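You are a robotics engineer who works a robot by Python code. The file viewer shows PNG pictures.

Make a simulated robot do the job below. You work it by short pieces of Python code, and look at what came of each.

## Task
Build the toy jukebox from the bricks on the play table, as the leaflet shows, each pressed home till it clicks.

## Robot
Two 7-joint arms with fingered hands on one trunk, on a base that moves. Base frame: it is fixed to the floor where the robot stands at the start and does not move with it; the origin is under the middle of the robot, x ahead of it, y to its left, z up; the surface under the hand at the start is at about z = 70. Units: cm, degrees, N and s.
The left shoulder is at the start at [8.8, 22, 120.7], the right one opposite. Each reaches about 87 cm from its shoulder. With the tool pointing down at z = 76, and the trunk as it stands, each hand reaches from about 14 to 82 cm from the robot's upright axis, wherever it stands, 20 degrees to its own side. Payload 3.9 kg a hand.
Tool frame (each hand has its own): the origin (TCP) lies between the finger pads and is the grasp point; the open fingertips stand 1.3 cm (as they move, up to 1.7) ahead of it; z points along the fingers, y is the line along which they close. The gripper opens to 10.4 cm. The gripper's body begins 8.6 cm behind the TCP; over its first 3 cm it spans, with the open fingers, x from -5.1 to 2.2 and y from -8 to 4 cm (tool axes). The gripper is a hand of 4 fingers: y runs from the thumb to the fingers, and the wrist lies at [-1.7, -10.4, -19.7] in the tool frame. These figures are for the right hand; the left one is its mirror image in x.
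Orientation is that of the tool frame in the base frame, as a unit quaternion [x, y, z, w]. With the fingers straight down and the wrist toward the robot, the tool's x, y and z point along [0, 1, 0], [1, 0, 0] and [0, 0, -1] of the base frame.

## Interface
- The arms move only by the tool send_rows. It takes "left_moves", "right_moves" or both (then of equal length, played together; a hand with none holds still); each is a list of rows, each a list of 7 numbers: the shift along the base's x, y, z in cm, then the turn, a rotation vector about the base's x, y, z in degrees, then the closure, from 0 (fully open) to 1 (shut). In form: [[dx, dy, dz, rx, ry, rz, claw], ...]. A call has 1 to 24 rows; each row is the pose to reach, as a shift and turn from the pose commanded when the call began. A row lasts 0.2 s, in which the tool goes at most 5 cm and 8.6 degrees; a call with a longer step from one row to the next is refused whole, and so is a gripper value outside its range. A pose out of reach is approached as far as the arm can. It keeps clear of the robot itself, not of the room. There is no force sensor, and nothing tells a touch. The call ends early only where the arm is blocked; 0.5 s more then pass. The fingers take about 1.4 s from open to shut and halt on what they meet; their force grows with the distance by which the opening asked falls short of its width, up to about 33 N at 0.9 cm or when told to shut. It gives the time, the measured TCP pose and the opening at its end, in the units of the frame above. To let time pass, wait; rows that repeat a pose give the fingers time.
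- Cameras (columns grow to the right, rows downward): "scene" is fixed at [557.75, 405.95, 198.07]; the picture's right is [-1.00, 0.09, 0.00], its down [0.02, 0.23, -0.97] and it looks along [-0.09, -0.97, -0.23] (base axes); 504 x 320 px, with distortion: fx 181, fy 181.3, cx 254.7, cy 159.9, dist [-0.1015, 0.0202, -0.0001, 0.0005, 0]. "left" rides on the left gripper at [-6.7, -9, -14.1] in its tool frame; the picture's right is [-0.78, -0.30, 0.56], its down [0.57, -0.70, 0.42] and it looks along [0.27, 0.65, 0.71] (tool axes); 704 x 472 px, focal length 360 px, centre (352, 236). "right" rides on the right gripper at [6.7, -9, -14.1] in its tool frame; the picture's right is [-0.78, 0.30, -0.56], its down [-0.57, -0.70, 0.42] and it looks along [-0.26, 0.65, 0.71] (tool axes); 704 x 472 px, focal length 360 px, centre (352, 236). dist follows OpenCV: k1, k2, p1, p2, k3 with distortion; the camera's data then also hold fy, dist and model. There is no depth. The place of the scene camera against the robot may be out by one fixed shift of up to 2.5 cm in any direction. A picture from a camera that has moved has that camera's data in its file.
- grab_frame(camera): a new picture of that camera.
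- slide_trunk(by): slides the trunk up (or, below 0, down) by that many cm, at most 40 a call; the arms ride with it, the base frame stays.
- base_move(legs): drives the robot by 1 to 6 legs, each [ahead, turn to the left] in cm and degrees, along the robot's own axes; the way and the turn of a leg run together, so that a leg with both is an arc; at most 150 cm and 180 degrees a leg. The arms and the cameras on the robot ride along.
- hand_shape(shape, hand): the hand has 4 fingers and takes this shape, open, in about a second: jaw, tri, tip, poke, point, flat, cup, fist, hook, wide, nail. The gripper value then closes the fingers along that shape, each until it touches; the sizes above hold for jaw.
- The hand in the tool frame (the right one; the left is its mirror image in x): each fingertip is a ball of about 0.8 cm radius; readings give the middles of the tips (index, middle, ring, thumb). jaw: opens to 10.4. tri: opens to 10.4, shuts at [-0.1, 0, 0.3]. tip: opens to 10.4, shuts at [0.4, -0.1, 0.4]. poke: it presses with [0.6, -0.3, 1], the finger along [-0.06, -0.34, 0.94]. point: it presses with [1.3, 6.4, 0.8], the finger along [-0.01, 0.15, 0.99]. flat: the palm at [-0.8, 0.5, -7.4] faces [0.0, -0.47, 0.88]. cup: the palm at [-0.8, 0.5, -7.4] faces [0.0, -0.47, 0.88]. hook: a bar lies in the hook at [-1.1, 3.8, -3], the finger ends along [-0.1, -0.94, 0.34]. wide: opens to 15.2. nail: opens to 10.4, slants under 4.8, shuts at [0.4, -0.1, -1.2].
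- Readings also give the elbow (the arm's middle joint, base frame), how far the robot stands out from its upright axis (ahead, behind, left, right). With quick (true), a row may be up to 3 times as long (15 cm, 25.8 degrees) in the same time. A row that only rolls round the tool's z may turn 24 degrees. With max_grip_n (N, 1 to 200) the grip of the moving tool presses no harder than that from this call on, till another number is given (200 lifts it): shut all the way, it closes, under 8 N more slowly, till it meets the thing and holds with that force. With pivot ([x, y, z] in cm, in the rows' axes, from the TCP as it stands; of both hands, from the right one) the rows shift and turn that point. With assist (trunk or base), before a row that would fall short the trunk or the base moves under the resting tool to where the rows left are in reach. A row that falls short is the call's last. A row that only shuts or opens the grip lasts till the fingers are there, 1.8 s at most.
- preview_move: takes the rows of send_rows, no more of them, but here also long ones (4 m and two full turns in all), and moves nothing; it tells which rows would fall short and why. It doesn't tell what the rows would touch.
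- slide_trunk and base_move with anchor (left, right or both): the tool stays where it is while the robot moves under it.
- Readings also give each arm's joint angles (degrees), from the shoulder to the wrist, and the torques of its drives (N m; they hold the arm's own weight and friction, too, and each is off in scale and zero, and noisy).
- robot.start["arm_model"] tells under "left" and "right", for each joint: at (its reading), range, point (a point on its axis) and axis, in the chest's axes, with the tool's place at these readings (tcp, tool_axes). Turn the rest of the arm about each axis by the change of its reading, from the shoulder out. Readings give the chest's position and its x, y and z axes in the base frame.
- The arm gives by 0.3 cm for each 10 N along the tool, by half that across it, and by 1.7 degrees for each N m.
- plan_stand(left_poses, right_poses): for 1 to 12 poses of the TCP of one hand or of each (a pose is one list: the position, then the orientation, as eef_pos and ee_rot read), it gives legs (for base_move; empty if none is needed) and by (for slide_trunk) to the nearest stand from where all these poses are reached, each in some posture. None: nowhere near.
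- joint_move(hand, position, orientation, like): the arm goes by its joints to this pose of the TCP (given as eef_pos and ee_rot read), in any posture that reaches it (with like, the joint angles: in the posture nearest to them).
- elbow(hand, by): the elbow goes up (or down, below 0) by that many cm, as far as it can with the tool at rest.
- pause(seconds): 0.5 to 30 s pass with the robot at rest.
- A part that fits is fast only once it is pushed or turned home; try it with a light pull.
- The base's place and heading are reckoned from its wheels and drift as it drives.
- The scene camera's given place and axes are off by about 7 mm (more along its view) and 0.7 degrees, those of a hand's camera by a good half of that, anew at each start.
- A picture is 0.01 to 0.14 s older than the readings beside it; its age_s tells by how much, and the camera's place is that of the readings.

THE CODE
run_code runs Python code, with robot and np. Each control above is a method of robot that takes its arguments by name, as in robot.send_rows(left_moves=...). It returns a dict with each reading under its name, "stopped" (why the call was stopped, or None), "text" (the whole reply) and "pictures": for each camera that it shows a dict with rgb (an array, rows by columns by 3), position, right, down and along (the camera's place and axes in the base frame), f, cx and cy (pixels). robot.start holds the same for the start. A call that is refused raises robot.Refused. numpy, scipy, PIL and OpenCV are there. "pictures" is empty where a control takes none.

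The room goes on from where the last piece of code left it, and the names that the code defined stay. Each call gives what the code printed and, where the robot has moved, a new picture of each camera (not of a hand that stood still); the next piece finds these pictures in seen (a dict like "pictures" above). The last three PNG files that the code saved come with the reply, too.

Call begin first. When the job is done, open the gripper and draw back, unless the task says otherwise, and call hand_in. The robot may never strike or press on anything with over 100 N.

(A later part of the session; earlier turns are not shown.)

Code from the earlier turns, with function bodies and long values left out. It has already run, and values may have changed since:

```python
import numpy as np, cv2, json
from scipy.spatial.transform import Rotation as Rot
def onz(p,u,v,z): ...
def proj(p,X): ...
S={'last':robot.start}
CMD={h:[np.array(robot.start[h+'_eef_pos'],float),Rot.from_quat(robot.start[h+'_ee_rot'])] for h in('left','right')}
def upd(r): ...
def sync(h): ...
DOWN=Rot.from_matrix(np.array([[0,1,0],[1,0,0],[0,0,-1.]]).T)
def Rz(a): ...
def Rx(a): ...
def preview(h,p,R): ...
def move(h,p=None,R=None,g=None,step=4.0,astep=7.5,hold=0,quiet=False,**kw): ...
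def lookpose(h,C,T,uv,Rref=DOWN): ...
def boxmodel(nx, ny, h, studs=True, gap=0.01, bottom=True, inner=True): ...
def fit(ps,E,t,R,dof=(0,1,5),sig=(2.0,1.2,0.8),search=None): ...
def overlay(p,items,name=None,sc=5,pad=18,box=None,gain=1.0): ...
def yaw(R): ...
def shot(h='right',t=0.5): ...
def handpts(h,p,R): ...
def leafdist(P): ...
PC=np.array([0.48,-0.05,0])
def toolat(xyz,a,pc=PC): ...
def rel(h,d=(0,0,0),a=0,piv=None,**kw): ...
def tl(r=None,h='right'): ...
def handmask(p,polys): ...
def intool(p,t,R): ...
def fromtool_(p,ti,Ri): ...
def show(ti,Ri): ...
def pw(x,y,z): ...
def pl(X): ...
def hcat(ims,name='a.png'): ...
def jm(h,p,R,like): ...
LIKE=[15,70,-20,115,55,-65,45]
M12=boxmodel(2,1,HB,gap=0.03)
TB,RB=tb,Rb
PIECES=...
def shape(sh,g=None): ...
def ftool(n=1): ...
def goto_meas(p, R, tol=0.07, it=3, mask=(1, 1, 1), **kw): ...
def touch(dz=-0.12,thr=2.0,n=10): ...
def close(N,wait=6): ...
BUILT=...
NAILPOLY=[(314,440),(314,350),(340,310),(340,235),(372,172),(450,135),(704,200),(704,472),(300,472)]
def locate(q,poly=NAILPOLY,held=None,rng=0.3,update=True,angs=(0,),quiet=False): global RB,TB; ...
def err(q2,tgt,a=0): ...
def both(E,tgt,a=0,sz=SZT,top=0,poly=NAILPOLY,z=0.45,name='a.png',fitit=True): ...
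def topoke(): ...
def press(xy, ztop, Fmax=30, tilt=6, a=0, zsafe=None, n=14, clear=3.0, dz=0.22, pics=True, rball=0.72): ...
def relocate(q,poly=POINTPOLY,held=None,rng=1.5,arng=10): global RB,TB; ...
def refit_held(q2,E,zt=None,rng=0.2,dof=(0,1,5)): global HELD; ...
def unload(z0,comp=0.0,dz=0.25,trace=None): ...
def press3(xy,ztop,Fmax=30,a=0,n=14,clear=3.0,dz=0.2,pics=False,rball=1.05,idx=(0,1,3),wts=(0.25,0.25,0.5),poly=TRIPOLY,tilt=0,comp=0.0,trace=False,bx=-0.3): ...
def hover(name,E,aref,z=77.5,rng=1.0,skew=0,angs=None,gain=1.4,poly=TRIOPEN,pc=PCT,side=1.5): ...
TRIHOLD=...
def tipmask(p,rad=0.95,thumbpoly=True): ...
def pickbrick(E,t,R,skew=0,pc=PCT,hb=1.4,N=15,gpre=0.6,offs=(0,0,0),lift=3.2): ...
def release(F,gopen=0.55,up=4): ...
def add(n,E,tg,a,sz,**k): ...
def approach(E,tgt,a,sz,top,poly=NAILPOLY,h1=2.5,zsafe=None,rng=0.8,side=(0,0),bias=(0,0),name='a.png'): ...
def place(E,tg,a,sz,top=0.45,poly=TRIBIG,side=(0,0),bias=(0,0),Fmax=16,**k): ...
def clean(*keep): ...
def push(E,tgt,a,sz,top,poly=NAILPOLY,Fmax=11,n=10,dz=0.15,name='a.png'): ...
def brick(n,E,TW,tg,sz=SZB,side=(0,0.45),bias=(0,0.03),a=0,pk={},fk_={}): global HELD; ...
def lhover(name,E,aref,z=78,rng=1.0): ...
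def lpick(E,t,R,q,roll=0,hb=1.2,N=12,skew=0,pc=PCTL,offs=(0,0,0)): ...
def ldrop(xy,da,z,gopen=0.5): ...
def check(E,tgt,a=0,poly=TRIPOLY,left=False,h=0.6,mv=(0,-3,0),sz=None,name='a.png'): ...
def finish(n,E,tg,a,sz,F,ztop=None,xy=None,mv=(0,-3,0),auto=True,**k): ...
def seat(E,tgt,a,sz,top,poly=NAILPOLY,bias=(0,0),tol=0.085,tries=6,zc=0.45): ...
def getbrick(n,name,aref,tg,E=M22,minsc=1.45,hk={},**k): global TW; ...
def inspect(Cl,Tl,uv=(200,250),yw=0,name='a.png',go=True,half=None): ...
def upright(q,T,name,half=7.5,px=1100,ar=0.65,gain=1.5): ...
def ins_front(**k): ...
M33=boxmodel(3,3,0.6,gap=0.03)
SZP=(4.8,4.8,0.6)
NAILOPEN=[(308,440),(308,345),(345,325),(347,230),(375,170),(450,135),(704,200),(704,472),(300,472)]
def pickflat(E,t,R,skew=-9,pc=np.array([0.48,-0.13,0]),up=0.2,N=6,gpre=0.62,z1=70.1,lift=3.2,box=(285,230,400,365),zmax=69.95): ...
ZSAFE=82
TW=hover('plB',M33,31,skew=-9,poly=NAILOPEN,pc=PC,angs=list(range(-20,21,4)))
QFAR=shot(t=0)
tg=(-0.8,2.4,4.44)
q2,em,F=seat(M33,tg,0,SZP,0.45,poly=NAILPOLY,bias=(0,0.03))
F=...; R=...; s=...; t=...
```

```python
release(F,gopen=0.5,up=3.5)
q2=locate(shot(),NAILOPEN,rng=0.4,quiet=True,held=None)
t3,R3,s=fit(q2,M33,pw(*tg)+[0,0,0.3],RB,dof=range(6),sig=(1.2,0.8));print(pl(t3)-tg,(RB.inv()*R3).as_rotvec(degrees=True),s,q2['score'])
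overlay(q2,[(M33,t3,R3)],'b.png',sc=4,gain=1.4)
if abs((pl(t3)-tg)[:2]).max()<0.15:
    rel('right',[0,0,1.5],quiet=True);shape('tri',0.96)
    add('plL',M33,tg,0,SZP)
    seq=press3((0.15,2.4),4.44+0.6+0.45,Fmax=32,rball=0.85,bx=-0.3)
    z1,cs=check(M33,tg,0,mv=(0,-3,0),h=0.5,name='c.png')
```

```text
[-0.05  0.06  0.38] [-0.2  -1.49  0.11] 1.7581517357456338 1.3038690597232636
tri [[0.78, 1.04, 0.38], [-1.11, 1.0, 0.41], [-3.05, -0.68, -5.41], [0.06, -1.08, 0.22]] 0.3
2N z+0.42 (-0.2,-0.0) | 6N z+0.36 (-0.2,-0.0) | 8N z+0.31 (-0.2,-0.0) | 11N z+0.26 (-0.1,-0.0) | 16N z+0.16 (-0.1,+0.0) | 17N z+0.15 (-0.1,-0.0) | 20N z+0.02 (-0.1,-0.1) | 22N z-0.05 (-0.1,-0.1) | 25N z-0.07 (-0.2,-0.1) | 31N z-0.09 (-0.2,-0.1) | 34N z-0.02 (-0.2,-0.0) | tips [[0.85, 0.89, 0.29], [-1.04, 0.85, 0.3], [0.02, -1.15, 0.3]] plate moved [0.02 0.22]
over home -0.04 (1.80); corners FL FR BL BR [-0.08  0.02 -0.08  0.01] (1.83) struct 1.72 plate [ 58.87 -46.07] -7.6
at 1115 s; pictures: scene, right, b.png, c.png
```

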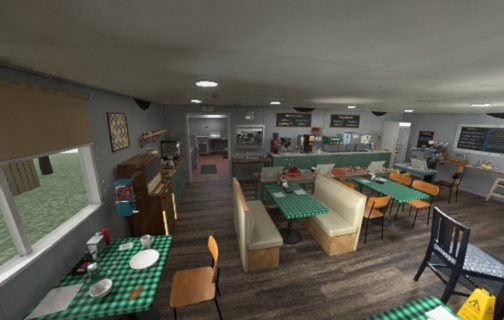

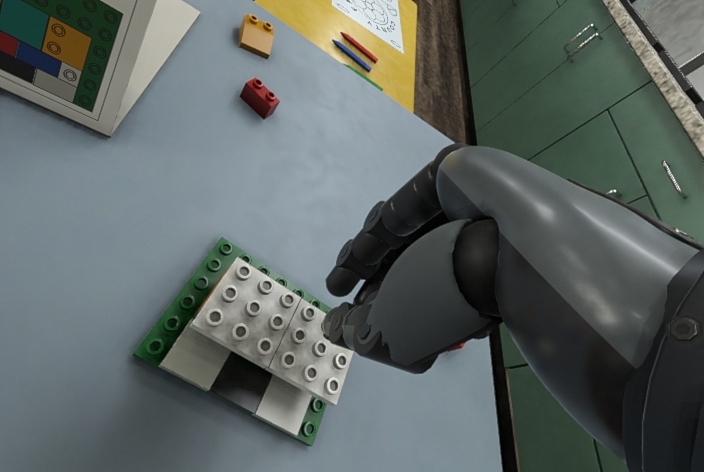

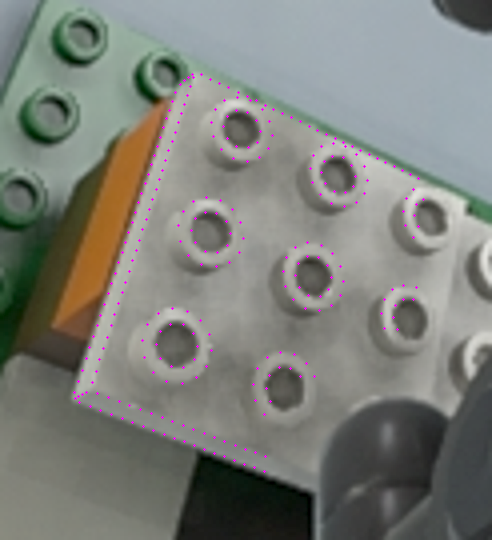

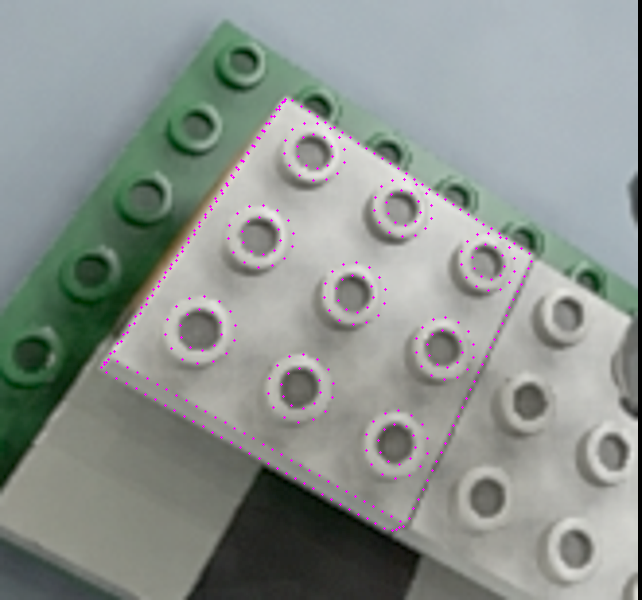

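```python
for yw in(-30,-45,-60):
    inspect((-8,19,9.5),(0,3,4),(180,320),yw,go=False)
for yw in(60,80,100):
    inspect((-8,-19,9.5),(0,-3,4),(180,320),yw,go=False)
```

```text
[ 55.73 -44.04  81.05] z [ 0.16 -0.82 -0.55] minz 76.6 model 1.2 leaf 17.0 every row is in reach
[ 54.39 -44.21  80.18] z [ 0.21 -0.8  -0.56] minz 75.9 model 0.6 leaf 17.0 every row is in reach
[ 53.25 -44.25  79.08] z [ 0.27 -0.78 -0.57] minz 75.2 model 0.5 leaf 17.0 every row is in reach
[ 63.24 -53.54  78.5 ] z [ 0.43  0.7  -0.57] minz 74.6 model 2.1 leaf 23.6 every row is in reach
[ 62.39 -52.39  80.05] z [ 0.5   0.65 -0.57] minz 75.8 model 2.3 leaf 23.4 every row is in reach
[ 61.13 -51.1   81.2 ] z [ 0.58  0.61 -0.54] minz 76.7 model 2.3 leaf 23.4 every row is in reach
at 1115 s; pictures: scene
```

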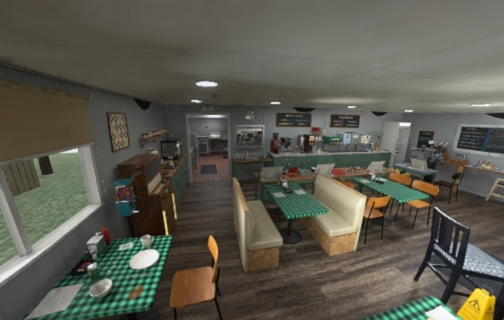

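```python
q=inspect((-9,24,11),(0,3,4),(180,320),-30,half=6)
```

```text
[ 54.66 -39.01  82.73] z [ 0.1  -0.84 -0.54] minz 78.3 model 5.1 leaf 17.2 every row is in reach
at 1119 s; pictures: scene, right, a.png
```

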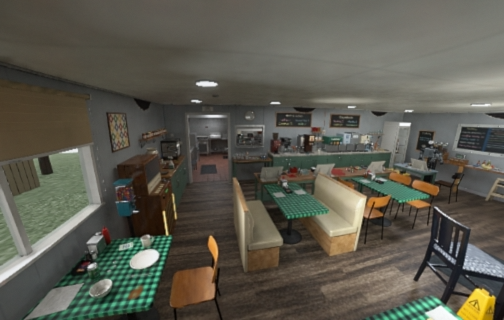

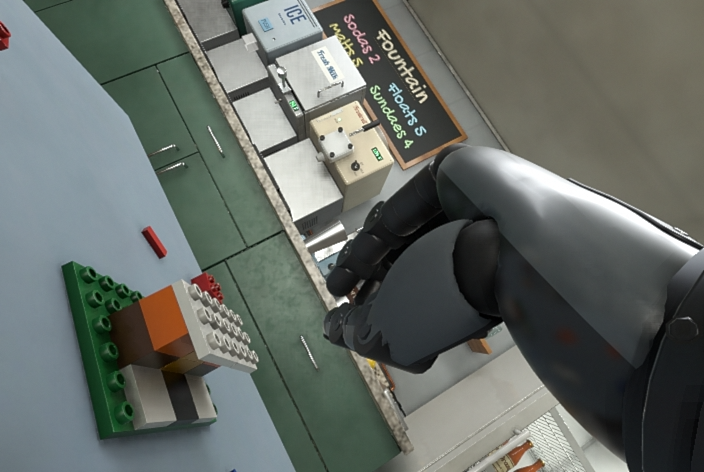

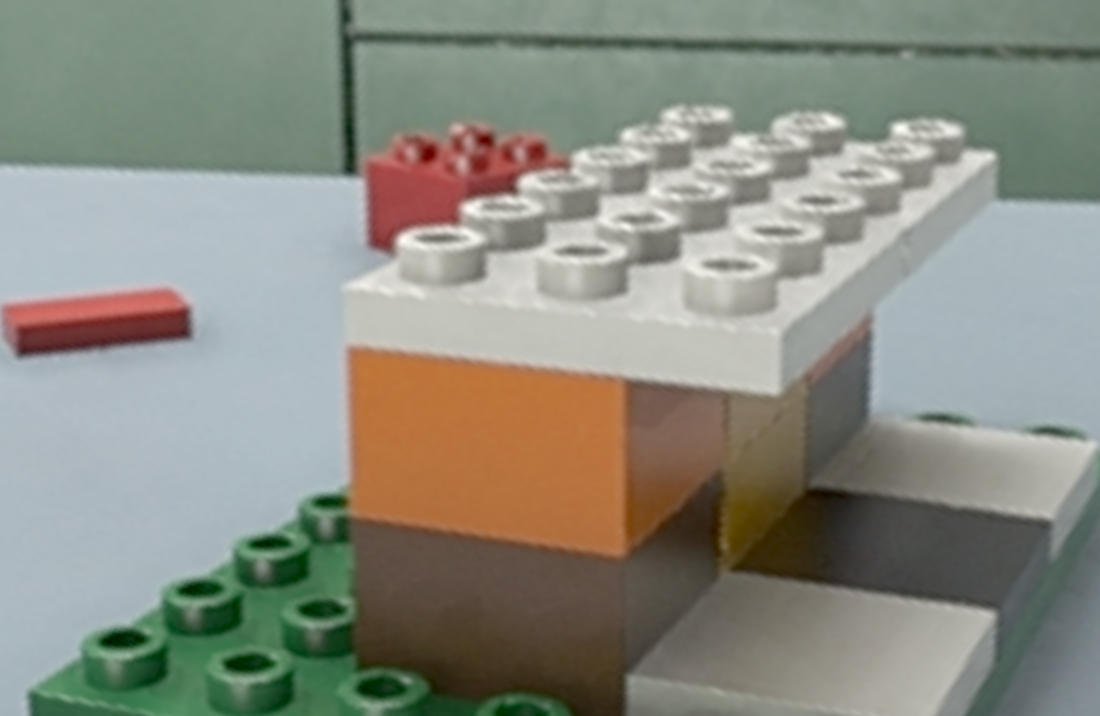

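```python
rel('right',[0,0,3],quiet=True)
move('right',[52,-44,86],Rz(0)*DOWN,quiet=True)
r=upd(robot.slide_trunk(by=8));sync('right');sync('left');print(r['right_eef_pos'],r['right_joint angles'],r['chest position'])
shape('nail',0.72)
MT12=boxmodel(1,2,0.6,studs=False);SZT12=(1.6,3.2,0.6)
TW=hover('blueT',MT12,11,z=78.5,skew=-9,poly=NAILOPEN,pc=PC,angs=list(range(-20,21,4)),rng=1.2)
print(pl(TW[0]))
```

```text
["right hand out of reach, approached as far as the arm can: row 9 (row 9: the arm would meet the robot's body; short by 0.4 cm and 5.0 degrees)"]
STOPPED None at [ 52.5  -43.04  85.87]
[52.44, -43.11, 93.78] [-30.9, 8.3, -29.9, 144.1, -33.7, -79.6, 26.3] [13.66, -24.27, 125.02]
nail [[0.91, 2.09, -1.13], [-1.03, -0.27, -4.58], [-3.05, -0.68, -5.41], [0.0, -2.23, -1.27]] 2.86
blueT [ 48.45 -50.41  70.  ] 20.0 1.46 [-43.8, 23.0, -6.6, 130.0, 14.7, -46.3, 3.4]
[-9.76 -5.67  0.03]
at 1130 s; pictures: scene, right, left, a.png
```

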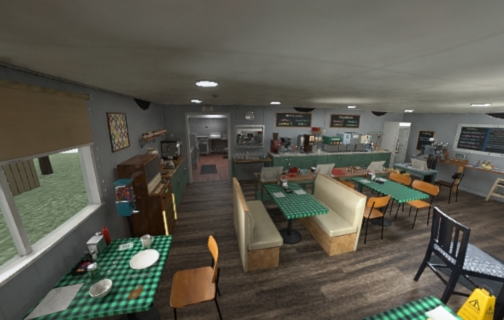

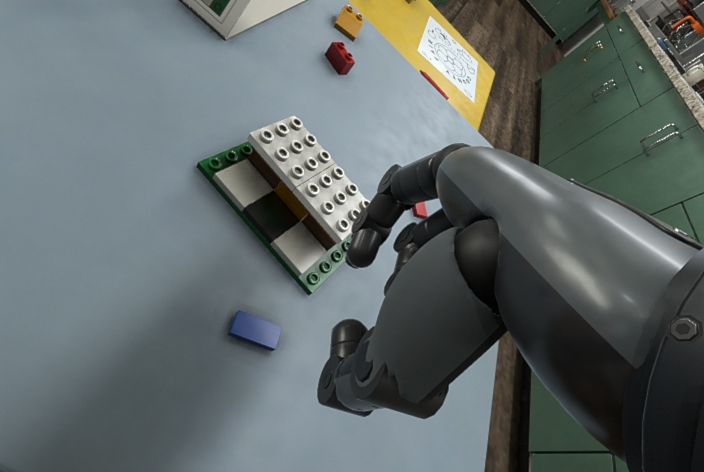

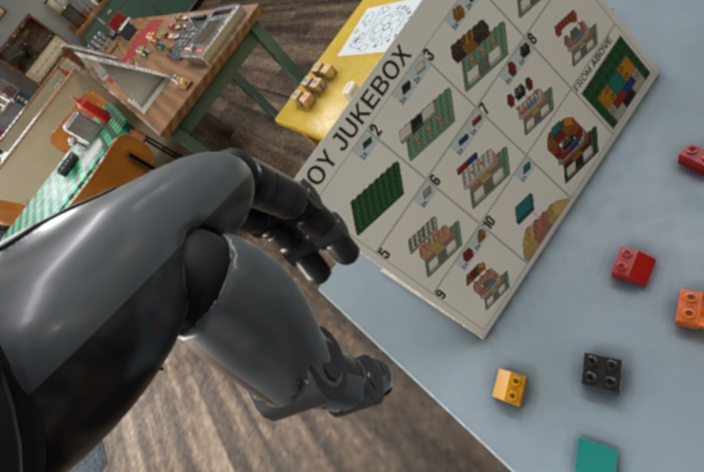

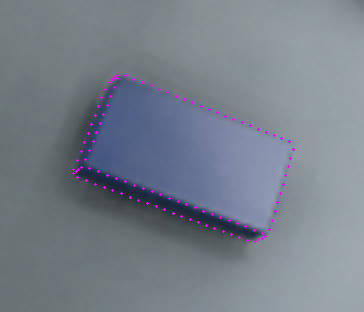

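```python
pp,RR=toolat([TW[0][0]-1,TW[0][1],88],yaw(TW[1])-13,PC)
move('right',pp,RR,quiet=True)
r=jm('right',pp,RR,LIKE)
pp,RR=toolat([TW[0][0],TW[0][1],69.6],yaw(TW[1])-13,PC);print(preview('right',pp,RR))
PIECES['blueT']=TW[0][:2]
TW=hover('blueT',MT12,7,z=76,skew=-13,poly=NAILOPEN,pc=PC,angs=[-4,0,4],rng=0.8,side=1.0)
print(pl(TW[0]))
```

```text
right None [47.49, -50.95, 87.95] [-56.1, 76.7, -7.0, 143.7, -5.2, -39.3, 71.7] [13.34, -73.6, 123.2]
every row is in reach
right fingertips at the last pose, as now bent (base frame): [[50.6, -49.6, 70.8], [48.5, -51.9, 74.3], [48.3, -53.8, 75.1], [46.3, -51.1, 70.9]]
blueT [ 48.43 -50.34  70.  ] 20.2 1.35 [-36.0, 62.0, -29.0, 121.3, -15.4, -33.3, 69.8]
[-9.78 -5.6   0.03]
at 1138 s; pictures: scene, right, a.png
```

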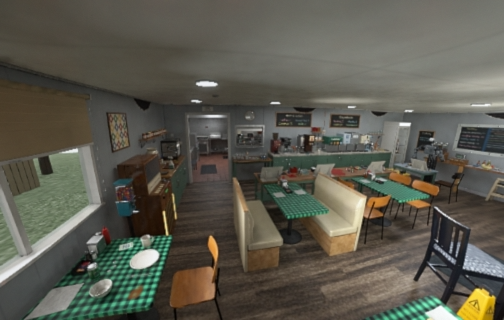

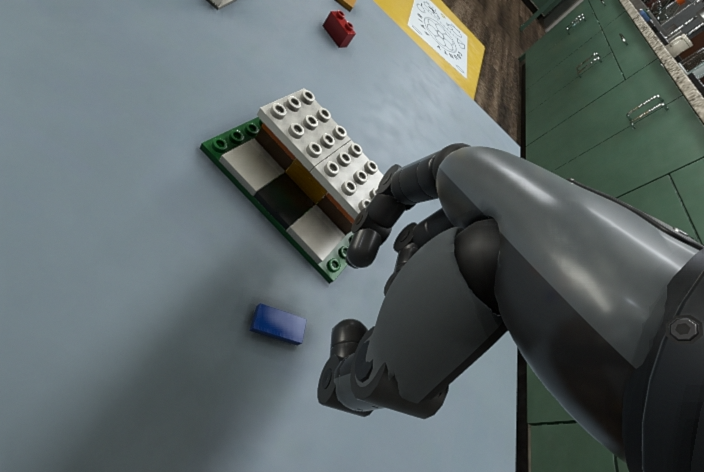

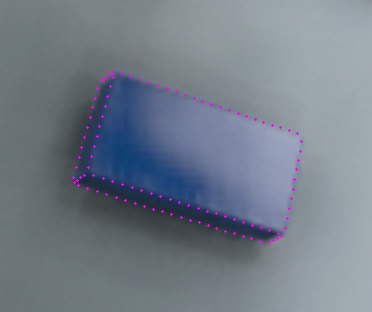

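```python
def tipmask(p,rad=0.95,thumbpoly=True):
    sh=S['last']['right_shape']
    if sh in('nail','tip'):
        tt,Rt=p['ftool'];m=np.zeros((472,704),np.uint8)
        for i,sg in((0,1),(3,-1)):
            for k in(0,0.6,1.2,1.8):
                d=np.array([0,sg*0.75,-0.66]) if sh=='nail' else np.array([0,sg*0.15,-1.0])
                X=tt+Rt.apply(np.array(p['tips'][i])+d*k);u=proj(p,X);z=(X-p['position'])@p['along']
                cv2.circle(m,(int(u[0]),int(u[1])),int(rad*360/z),1,-1)
        cv2.fillPoly(m,[np.array([(325,345),(362,335),(372,300),(385,270),(410,240),(704,200),(704,472),(315,472)],np.int32)],1);p['mask']=m>0
    else: p['mask']=handmask(p,[TRIHOLD])
HELD=pickflat(MT12,*TW,skew=-13,pc=np.array([0.46,-0.1,0]),gpre=0.78,z1=70.2,box=(295,245,395,350),lift=2.4,N=5)
```

```text
in tool pos [ 0.64 -0.05  0.9 ] rot(hand axes fwd,left,up) [ 0.46  0.06 12.7 ] 1.48
70.21:2.5 
touch z 70.14016430876832
touched too high
at 1143 s; pictures: scene, right, a.png
```

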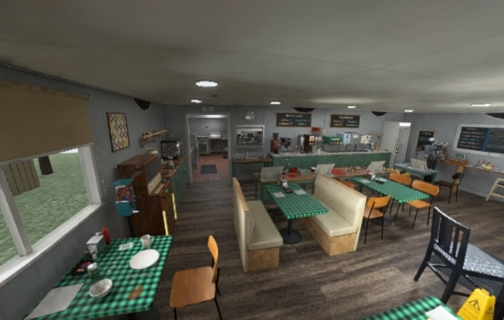

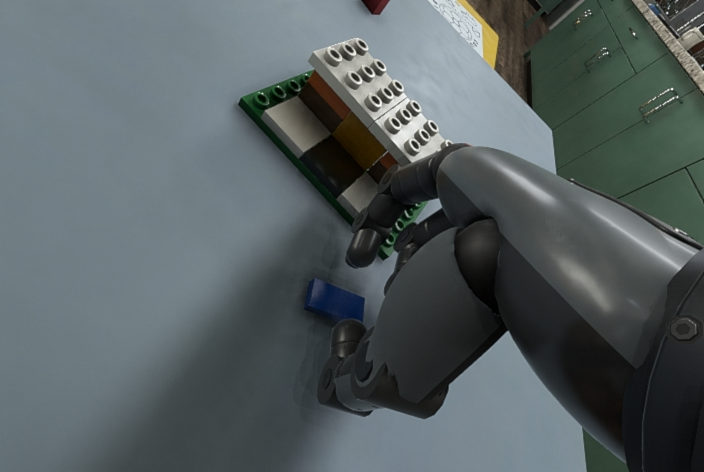

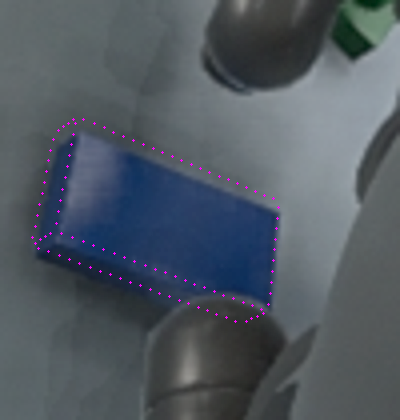

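```python
q=shot();TB0=TB.copy();q2=locate(q,NAILOPEN,rng=0.5,update=False);print()
tipmask(q);t,R,s=fit(q,MT12,*TW,search=(0.5,0.1,[0]),sig=(1.2,0.8));print(t,yaw(R),s,show(*intool(q,t,R)),q['ftool'][0])
pp,RR=toolat([t[0],t[1],70.6],yaw(R)-13,np.array([0.46,-0.1,0]))
move('right',CMD['right'][0]+pp-q['ftool'][0],RR,quiet=True,hold=1)
rel('right',[0,0,-0.15],quiet=True,hold=1)
zt=touch(thr=3.2,n=9);print(zt)
q=shot();tipmask(q);t,R,s=fit(q,MT12,t,R,search=(0.3,0.1,[0]),sig=(1.2,0.8));print(t,yaw(R),s,show(*intool(q,t,R)),q['ftool'][0],q['tips'])
overlay(q,[(MT12,t,R)],'a.png',sc=5,box=(295,245,395,350),gain=1.4);TW=(t,R)
```

```text
plate d [-0.   -0.08  0.02] 0.41 score 1.85 
[ 48.39 -50.4   70.  ] 18.742130405643312 1.445311692706671 pos [ 0.47 -0.05  1.07] rot(hand axes fwd,left,up) [ 0.47  0.13 11.8 ] [ 48.48 -50.85  71.07]
70.48:0.3 70.42:-0.0 70.19:0.2 70.13:0.9 69.86:1.5 69.85:1.5 69.72:-1.5 69.60:0.2 69.66:4.1 
69.63571895029466
[ 48.57 -50.43  70.  ] 19.99506660972693 1.357682757390279 pos [ 0.46  0.03 -0.37] rot(hand axes fwd,left,up) [ 0.52  0.14 14.13] [ 48.59 -50.89  69.64] [[0.91, 2.09, -1.13], [-1.03, -0.27, -4.58], [-3.05, -0.68, -5.41], [0.11, -2.36, -1.29]]
at 1151 s; pictures: scene, right, a.png
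```

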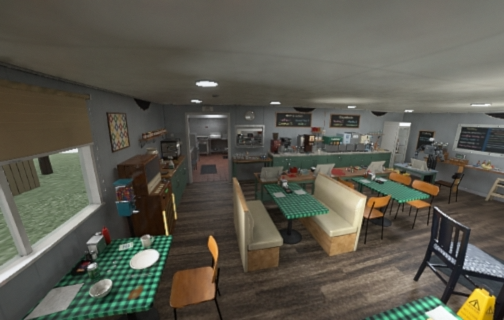

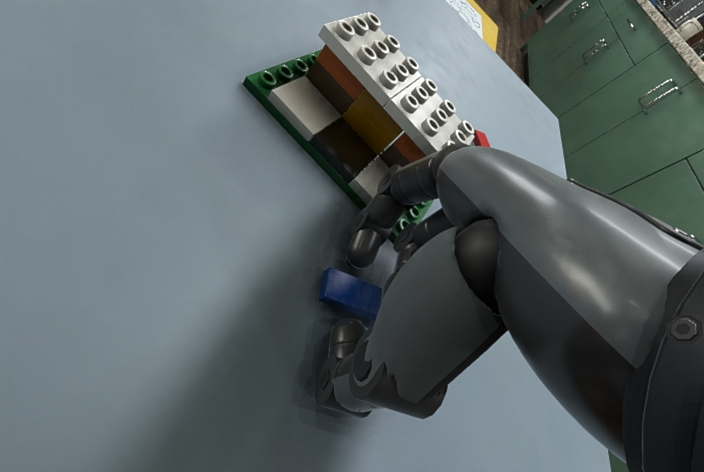

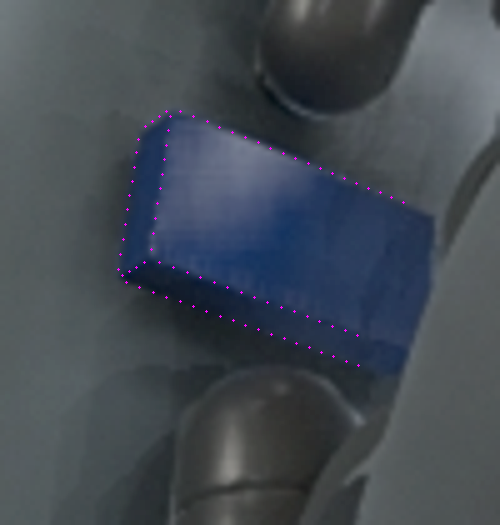

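```python
def grabflat(E,t,R,zt,up=0.2,N=5,gpre=None,lift=2.4,box=(295,245,395,350)):
    RR=CMD['right'][1];off=ftool()[0]-CMD['right'][0]
    rel('right',[0,0,up+0.1],quiet=True,hold=1)
    goto_meas([0,0,zt+up],RR,mask=(0,0,1),tol=0.06)
    if gpre: move('right',g=gpre,quiet=True,hold=2)
    q0=shot(t=0);tipmask(q0);t,R,s=fit(q0,E,t,R,sig=(1.2,0.8));print('before',show(*intool(q0,t,R)),round(s,2),q0['ftool'][0])
    close(N)
    q1=shot(t=0);tipmask(q1);t1,R1,s=fit(q1,E,t,R,search=(0.3,0.1,[-3,0,3]),sig=(1.2,0.8));print('gripped',show(*intool(q1,t1,R1)),round(s,2))
    rel('right',[0,0,lift],step=0.8,quiet=True)
    q2=shot();tipmask(q2);ti,Ri=intool(q1,t1,R1);t2,R2,s=fit(q2,E,*fromtool_(q2,ti,Ri),dof=(0,1,5),sig=(1.2,0.8));print('lifted',show(*intool(q2,t2,R2)),round(s,2),tl())
    t3,R3,s=fit(q2,E,t2,R2,dof=range(6),sig=(1.0,0.8));print('6dof  ',show(*intool(q2,t3,R3)),round(s,2))
    hcat([overlay(q,[(E,a,b)],sc=4.5*115/(box[2]-box[0]),box=box,gain=1.4) for q,a,b in((q0,t,R),(q1,t1,R1),(q2,t2,R2))])
    return intool(q2,t2,R2)
HELD=grabflat(MT12,*TW,zt,gpre=0.78)
```

```text
before pos [ 0.43 -0.05 -0.22] rot(hand axes fwd,left,up) [ 0.44  0.1  12.97] 1.39 [ 48.52 -50.81  69.78]
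closed 1.02 [0.72, 1.12, -1.13] [0.04, -1.47, -1.26]
gripped pos [ 0.41 -0.28 -0.18] rot(hand axes fwd,left,up) [ 0.39  0.1  13.29] 1.26
lifted pos [ 0.42 -0.35 -0.18] rot(hand axes fwd,left,up) [0.39 0.12 9.98] 1.59 z 72.07 cmd 72.10 op 0.95 idx [0.69, 1.02, -1.25] th [0.06, -1.65, -1.27] tq [0.69, 6.11, 4.17, 5.66, -0.84, 0.27, -0.02]
6dof   pos [ 0.35 -0.08  0.22] rot(hand axes fwd,left,up) [ 3.71 -3.08 12.73] 1.62
at 1158 s; pictures: scene, right, a.png
```

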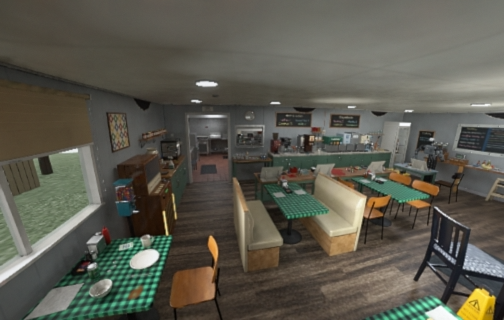

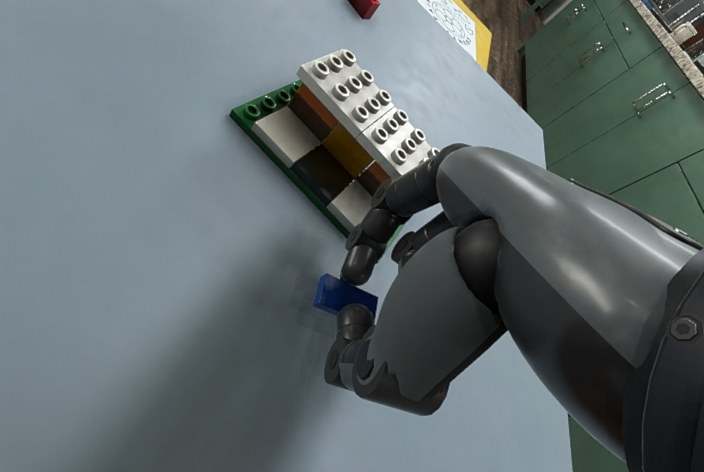

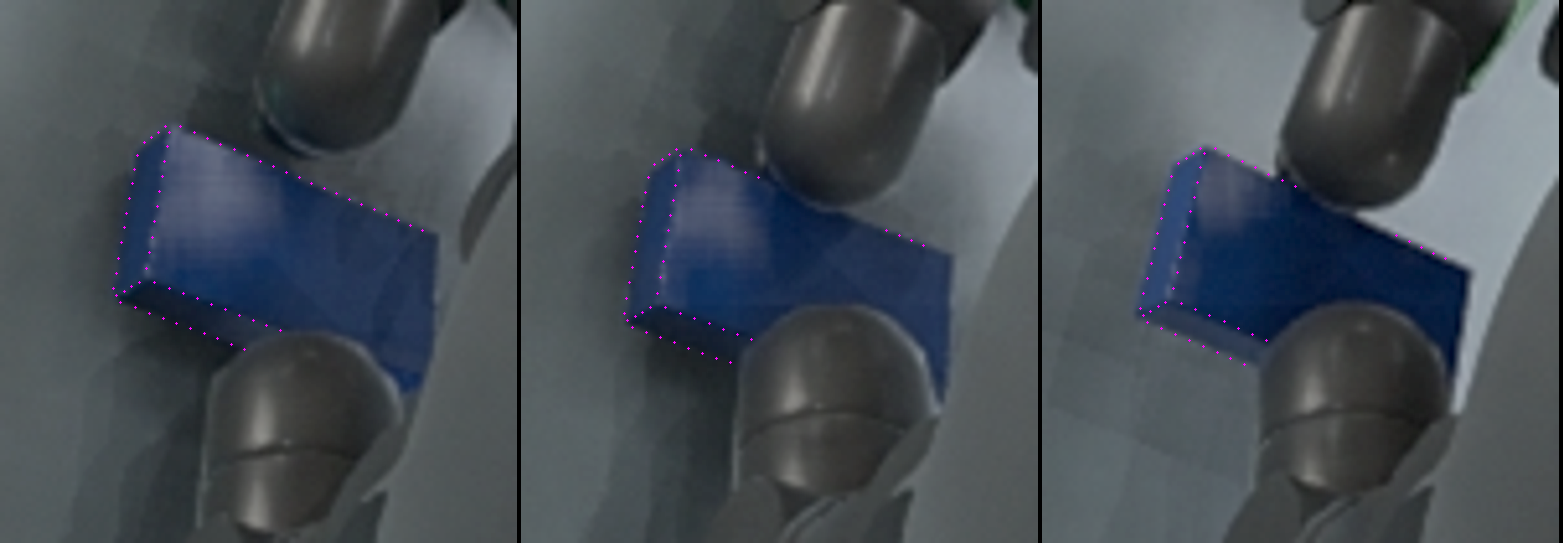

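```python
def tipmask(p,rad=0.9,thumbpoly=True):
    sh=S['last']['right_shape']
    if sh in('nail','tip'):
        tt,Rt=p['ftool'];m=np.zeros((472,704),np.uint8)
        for i,sg in((0,1),(3,-1)):
            for k in(0,0.6,1.2,1.8):
                d=np.array([0,sg*0.75,-0.66]) if sh=='nail' else np.array([0,sg*0.15,-1.0])
                X=tt+Rt.apply(np.array(p['tips'][i])+d*k);u=proj(p,X);z=(X-p['position'])@p['along']
                cv2.circle(m,(int(u[0]),int(u[1])),int(rad*360/z),1,-1)
        P=[(325,345),(362,335),(372,300),(385,270),(410,240),(704,200),(704,472),(315,472)]
        if S['last']['right_opening']<1.6: P=[(325,345),(362,335),(376,325),(381,298),(392,268),(410,240),(704,200),(704,472),(315,472)]
        cv2.fillPoly(m,[np.array(P,np.int32)],1);p['mask']=m>0
    else: p['mask']=handmask(p,[TRIHOLD])
NAILSM=[(320,395),(320,345),(333,305),(338,262),(345,230),(372,195),(395,170),(450,135),(704,200),(704,472),(470,430),(400,420)]
rel('right',[0,0,6],step=1.0,quiet=True)
tg=(-2.4,-1.6,5.04)
q2=approach(MT12,tg,0,SZT12,0,poly=NAILSM)
```

```text
plate d [-0.02 -0.02  0.23] 0.11 score 1.66 held pos [ 0.44 -0.37 -0.18] rot(hand axes fwd,left,up) [ 0.38  0.1  11.43] 2.02
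err [0.16 0.12 2.77] [-0.31  0.22  1.26] [-17.3, 47.5, -35.2, 119.2, -12.0, -63.9, 78.2]
err [-0.08  0.03  1.06] [-0.02 -0.18  0.15] 1.7
err [-0.02 -0.04  0.86] [-0.03 -0.21  0.2 ] 1.66
at 1165 s; pictures: scene, right, a.png
```

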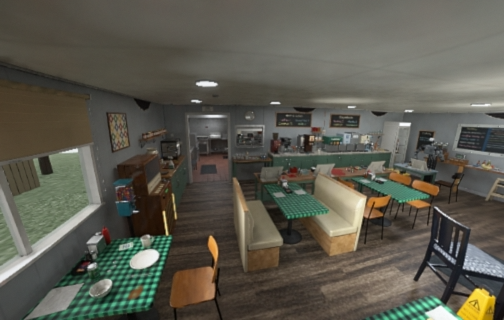

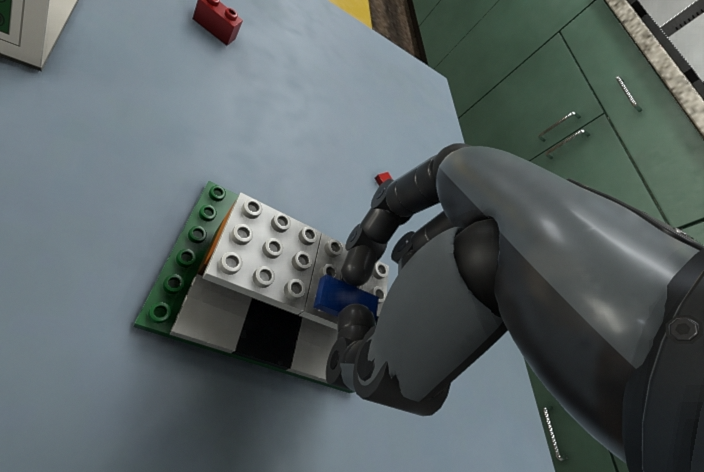

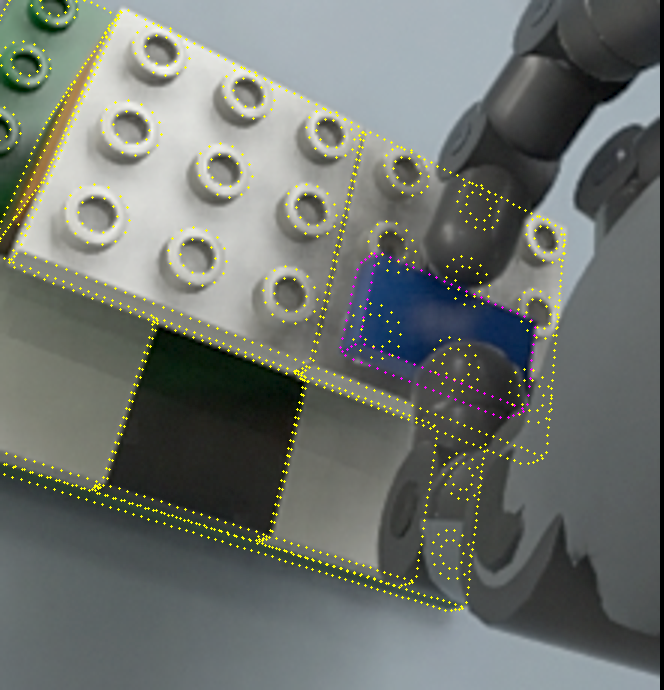

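```python
q2,em,F=seat(MT12,tg,0,SZT12,0,poly=NAILSM)
if np.abs(em).max()<0.11:
    q2,F=push(MT12,tg,0,SZT12,0,poly=NAILSM,Fmax=8,dz=0.12)
    qq=q2.copy();tipmask(qq);e,ea,t,R=err(q2,tg,0);t3,R3,s=fit(qq,MT12,t,R,dof=range(6),sig=(1.0,0.8));print(pl(t3)-tg,(RB.inv()*R3).as_rotvec(degrees=True),s,q2['tips'])
```

```text
touch: pred [-0.04  0.04  0.43] seen [-0.02  0.01] yaw -0.3 F 3.9 sc 1.71/1.52
3N (-0.04,+0.05,0.43) z0.39 | 6N (-0.04,+0.05,0.39) z0.37 | 7N (-0.02,+0.05,0.33) z0.35 | 6N (-0.01,+0.05,0.28) z0.33 | 5N (-0.01,+0.06,0.15) z0.16 | 7N (-0.00,+0.06,0.09) z0.12 | 8N (+0.01,+0.06,0.06) z0.11 | 12N (+0.01,+0.06,0.04) z0.11 | op 1.13
[ 0.08 -0.08 -0.02] [ 0.94 -2.75  1.4 ] 1.697180010893127 [[0.77, 0.96, -1.3], [-1.06, -0.29, -5.38], [-2.93, -0.51, -6.39], [-0.07, -1.63, -1.39]]
at 1172 s; pictures: scene, right, a.png
```

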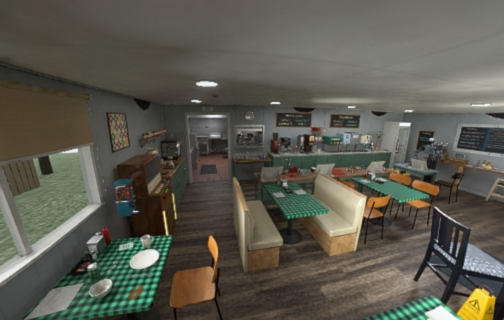

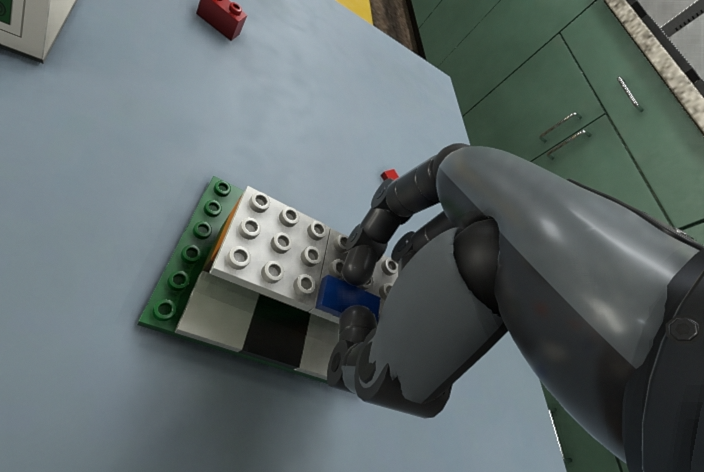

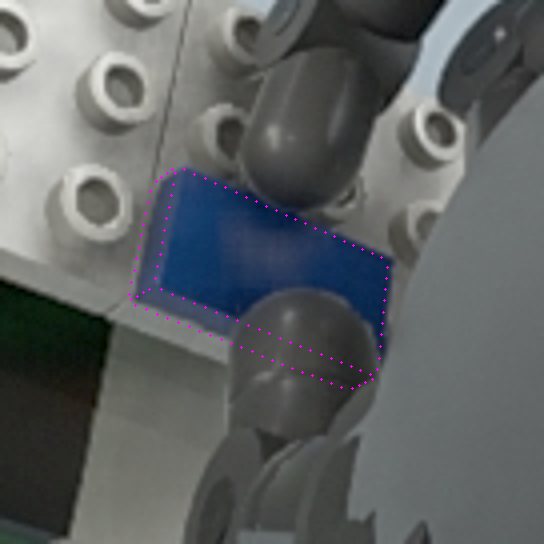

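```python
release(F,gopen=0.83,up=3.5)
rel('right',[0,0,1.5],quiet=True);shape('tri',0.96)
add('blueT',MT12,tg,0,SZT12)
z1,cs=check(MT12,tg,0,mv=(0,-1.5,0),h=0.4,name='b.png')
seq=press3((-2.4,-1.6),5.04+0.6,Fmax=13,rball=0.85,bx=0.05,idx=(0,1),wts=(.5,.5),dz=0.15)
z1,cs=check(MT12,tg,0,mv=(0,-3,0),h=0.4,name='c.png')
```

```text
tri [[0.85, 1.03, 0.4], [-1.12, 1.05, 0.46], [-3.05, -0.72, -5.42], [-0.05, -1.12, 0.24]] 0.45
over home 0.05 (1.78); corners FL FR BL BR [0.05 0.04 0.04 0.02] (1.78) struct 1.74 plate [ 58.78 -46.09] -7.7
0N z+0.41 (+0.2,+0.1) | 1N z+0.35 (+0.2,+0.1) | 0N z+0.20 (+0.1,+0.1) | 4N z+0.11 (+0.1,+0.1) | 4N z+0.07 (+0.1,+0.1) | 7N z+0.03 (+0.2,+0.1) | 10N z+0.03 (+0.1,+0.1) | 11N z+0.03 (+0.1,+0.1) | 14N z+0.00 (+0.1,+0.1) | tips [[0.8, 0.87, 0.43], [-1.09, 0.94, 0.38]] plate moved [ 0.02 -0.08]
over home 0.08 (1.95); corners FL FR BL BR [0.08 0.06 0.02 0.01] (1.96) struct 1.79 plate [ 58.7  -46.11] -7.6
at 1195 s; pictures: scene, right, b.png, c.png
```

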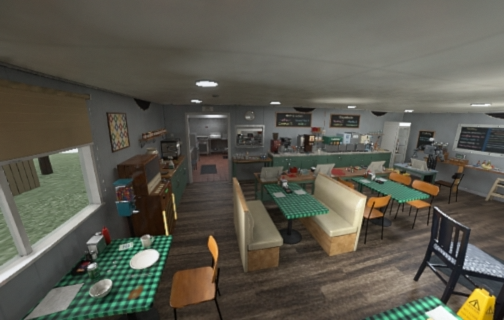

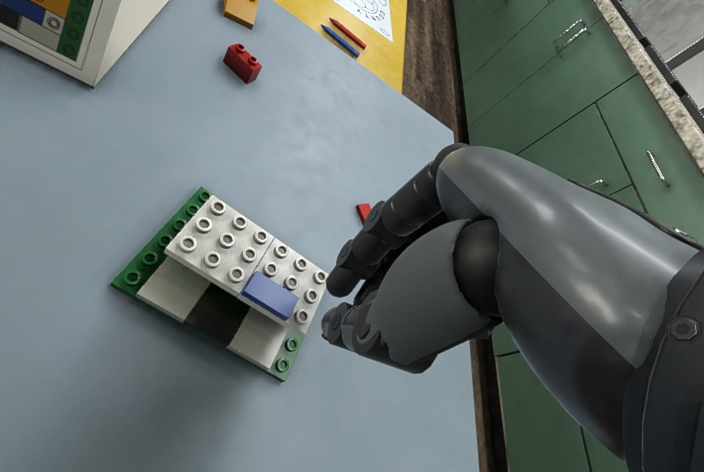

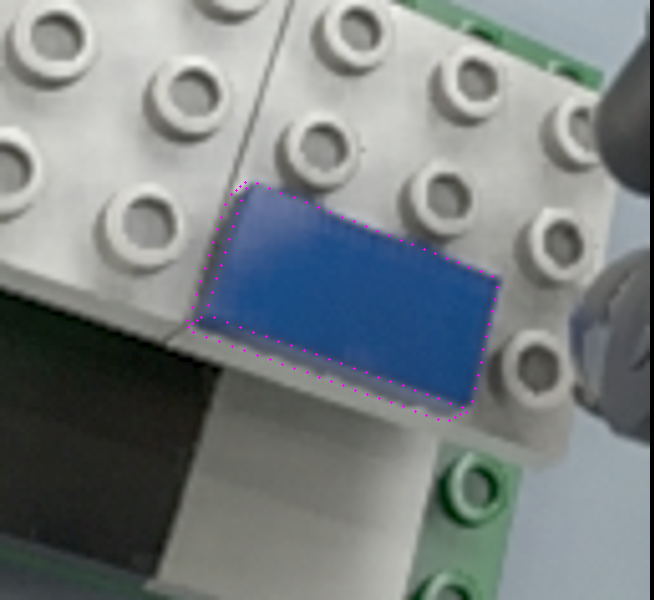

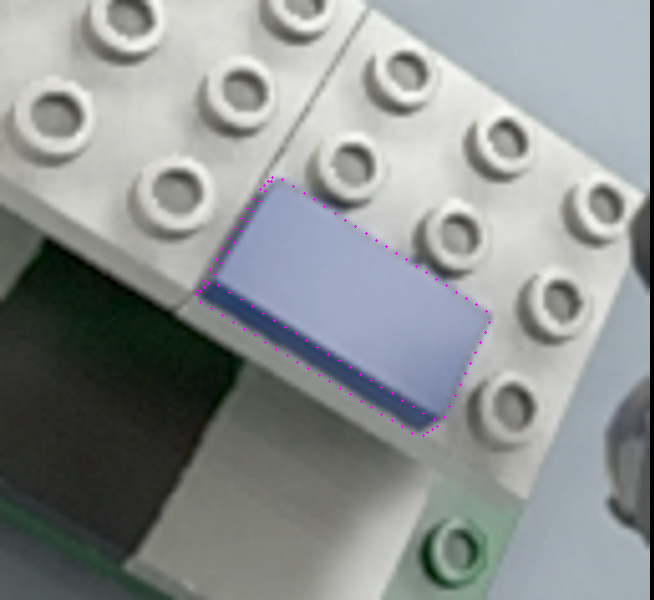

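```python
q=inspect((-23,-6,10.5),(-2.4,-1.6,5),(180,320),35,half=5)
```

```text
[ 52.79 -52.26  82.2 ] z [ 0.85 -0.01 -0.52] minz 77.7 model 4.6 leaf 26.9 every row is in reach
at 1199 s; pictures: scene, right, a.png
```

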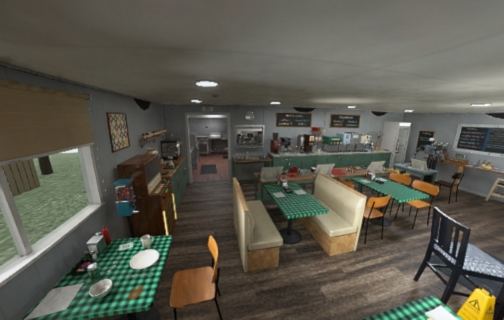

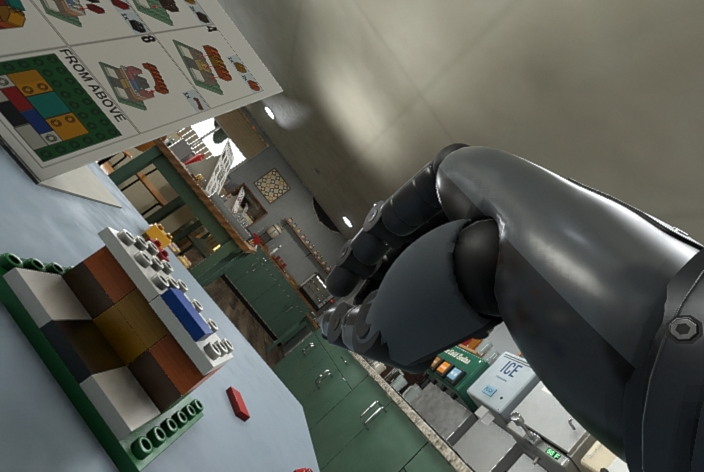

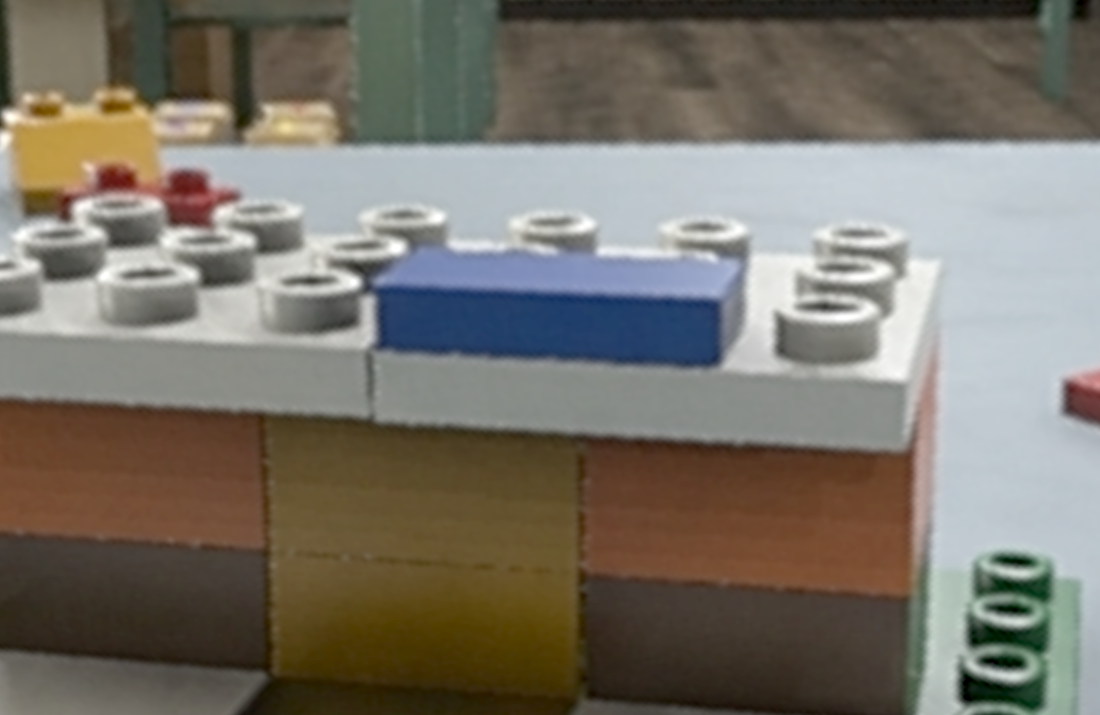

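```python
for Cl,uv,yw in(((-16,-4,8.0),(120,340),35),((-15,-3,8.0),(100,330),20),((-15,-3,7.5),(100,330),5),((-15,-3,7.5),(80,380),10)):
    inspect(Cl,(-3.2,-1.6,5),uv,yw,go=False)
```

```text
[ 59.28 -52.41  82.28] z [ 0.92 -0.07 -0.39] minz 77.3 model 1.2 leaf 23.5 every row is in reach
[ 59.49 -54.8   80.98] z [ 0.89 -0.14 -0.42] minz 76.3 model 0.3 leaf 25.3 every row is in reach
[ 58.96 -56.15  79.31] z [ 0.91 -0.1  -0.41] minz 74.6 model 0.3 leaf 25.3 every row is in reach
[ 59.08 -55.1   81.68] z [ 0.95 -0.09 -0.31] minz 77.0 model 0.9 leaf 25.2 every row is in reach
at 1199 s; pictures: scene
```

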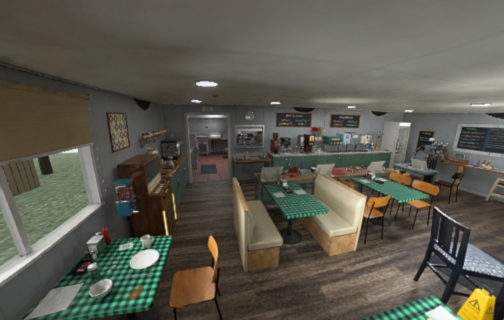

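```python
def handcloud(h='right'):
    s=1 if h=='right' else -1
    P=[[x*s,y,z] for x in np.linspace(-5.1,2.9,7) for y in np.linspace(-5.6,4.4,8) for z in np.linspace(-12.9,-2.5,8)]
    P+=[[x*s,y,z] for x in np.linspace(-2.2,1.9,4) for y in np.linspace(-3.2,3.0,5) for z in(-1.5,-0.3,1.3)]
    P+=[[x*s,y,z] for x in(-6,-1.7,3) for y in(-14,-10.4,-6) for z in(-19.7,-15)]
    P+=[[x*s,y,z] for x in(4.7,8.7) for y in(-11,-7) for z in(-16,-12)]
    return np.array(P)
HC=handcloud()
def clearance(p,R):
    P=R.apply(HC)+p;L=RB.inv().apply(P-TB);d=99
    for b in BUILT:
        sz=np.array(b['size'])+[0,0,0.45];X=b['R'].inv().apply(L-b['t'])-[0,0,sz[2]/2]
        d=min(d,np.linalg.norm(np.maximum(np.abs(X)-sz/2,0),axis=1).min())
    return d,P[:,2].min()
def inspect(Cl,Tl,uv=(200,250),yw=0,name='a.png',go=True,half=None,dmin=1.8):
    p,R=lookpose('right',pw(*Cl),pw(*Tl),uv,RB*Rz(yw)*DOWN);H=handpts('right',p,R)
    d,mz=clearance(p,R)
    txt=preview('right',p,R);print(p,'z',R.apply([0,0,1]),'minz %.1f model %.1f leaf %.1f'%(mz,d,leafdist(H)),txt[:150].split('\n')[0])
    if not go or 'every row' not in txt or mz<72.5 or d<dmin or leafdist(H)<4: return
    zs=max(ZSAFE+1,p[2]+1,CMD['right'][0][2])
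    # make the crossing high enough for both attitudes
    p0,R0=CMD['right'];rv=(R*R0.inv()).as_rotvec()
    def ok(z): return all(clearance(np.r_[p0[:2]+(p-p0)[:2]*f,z],Rot.from_rotvec(rv*f)*R0)[0]>2 for f in np.linspace(0,1,9))
    while not ok(zs): zs+=1
    if min(clearance(np.r_[p[:2],z],R)[0] for z in np.linspace(p[2],zs,6))<1.2: print('way down too near');return
    rel('right',[0,0,zs-CMD['right'][0][2]],quiet=True)
    r=move('right',[p[0],p[1],zs],R,quiet=True)
    if r.get('fail'): return
    move('right',p,R,quiet=True,step=2)
    q=shot();upright(q,pw(*Tl),name,half or 7.5);return q
print(BUILT[0]['size'],BUILT[0]['t'])
q=inspect((-17.5,-3,8.3),(-3.2,-1.6,5),(95,360),15,half=3.5)
```

```text
(9.6, 12.8, 0.6) [0. 0. 0.]
[ 56.83 -54.47  82.17] z [ 0.92 -0.12 -0.36] minz 74.3 model 3.3 leaf 26.3 every row is in reach
at 1201 s; pictures: scene, right, a.png
```

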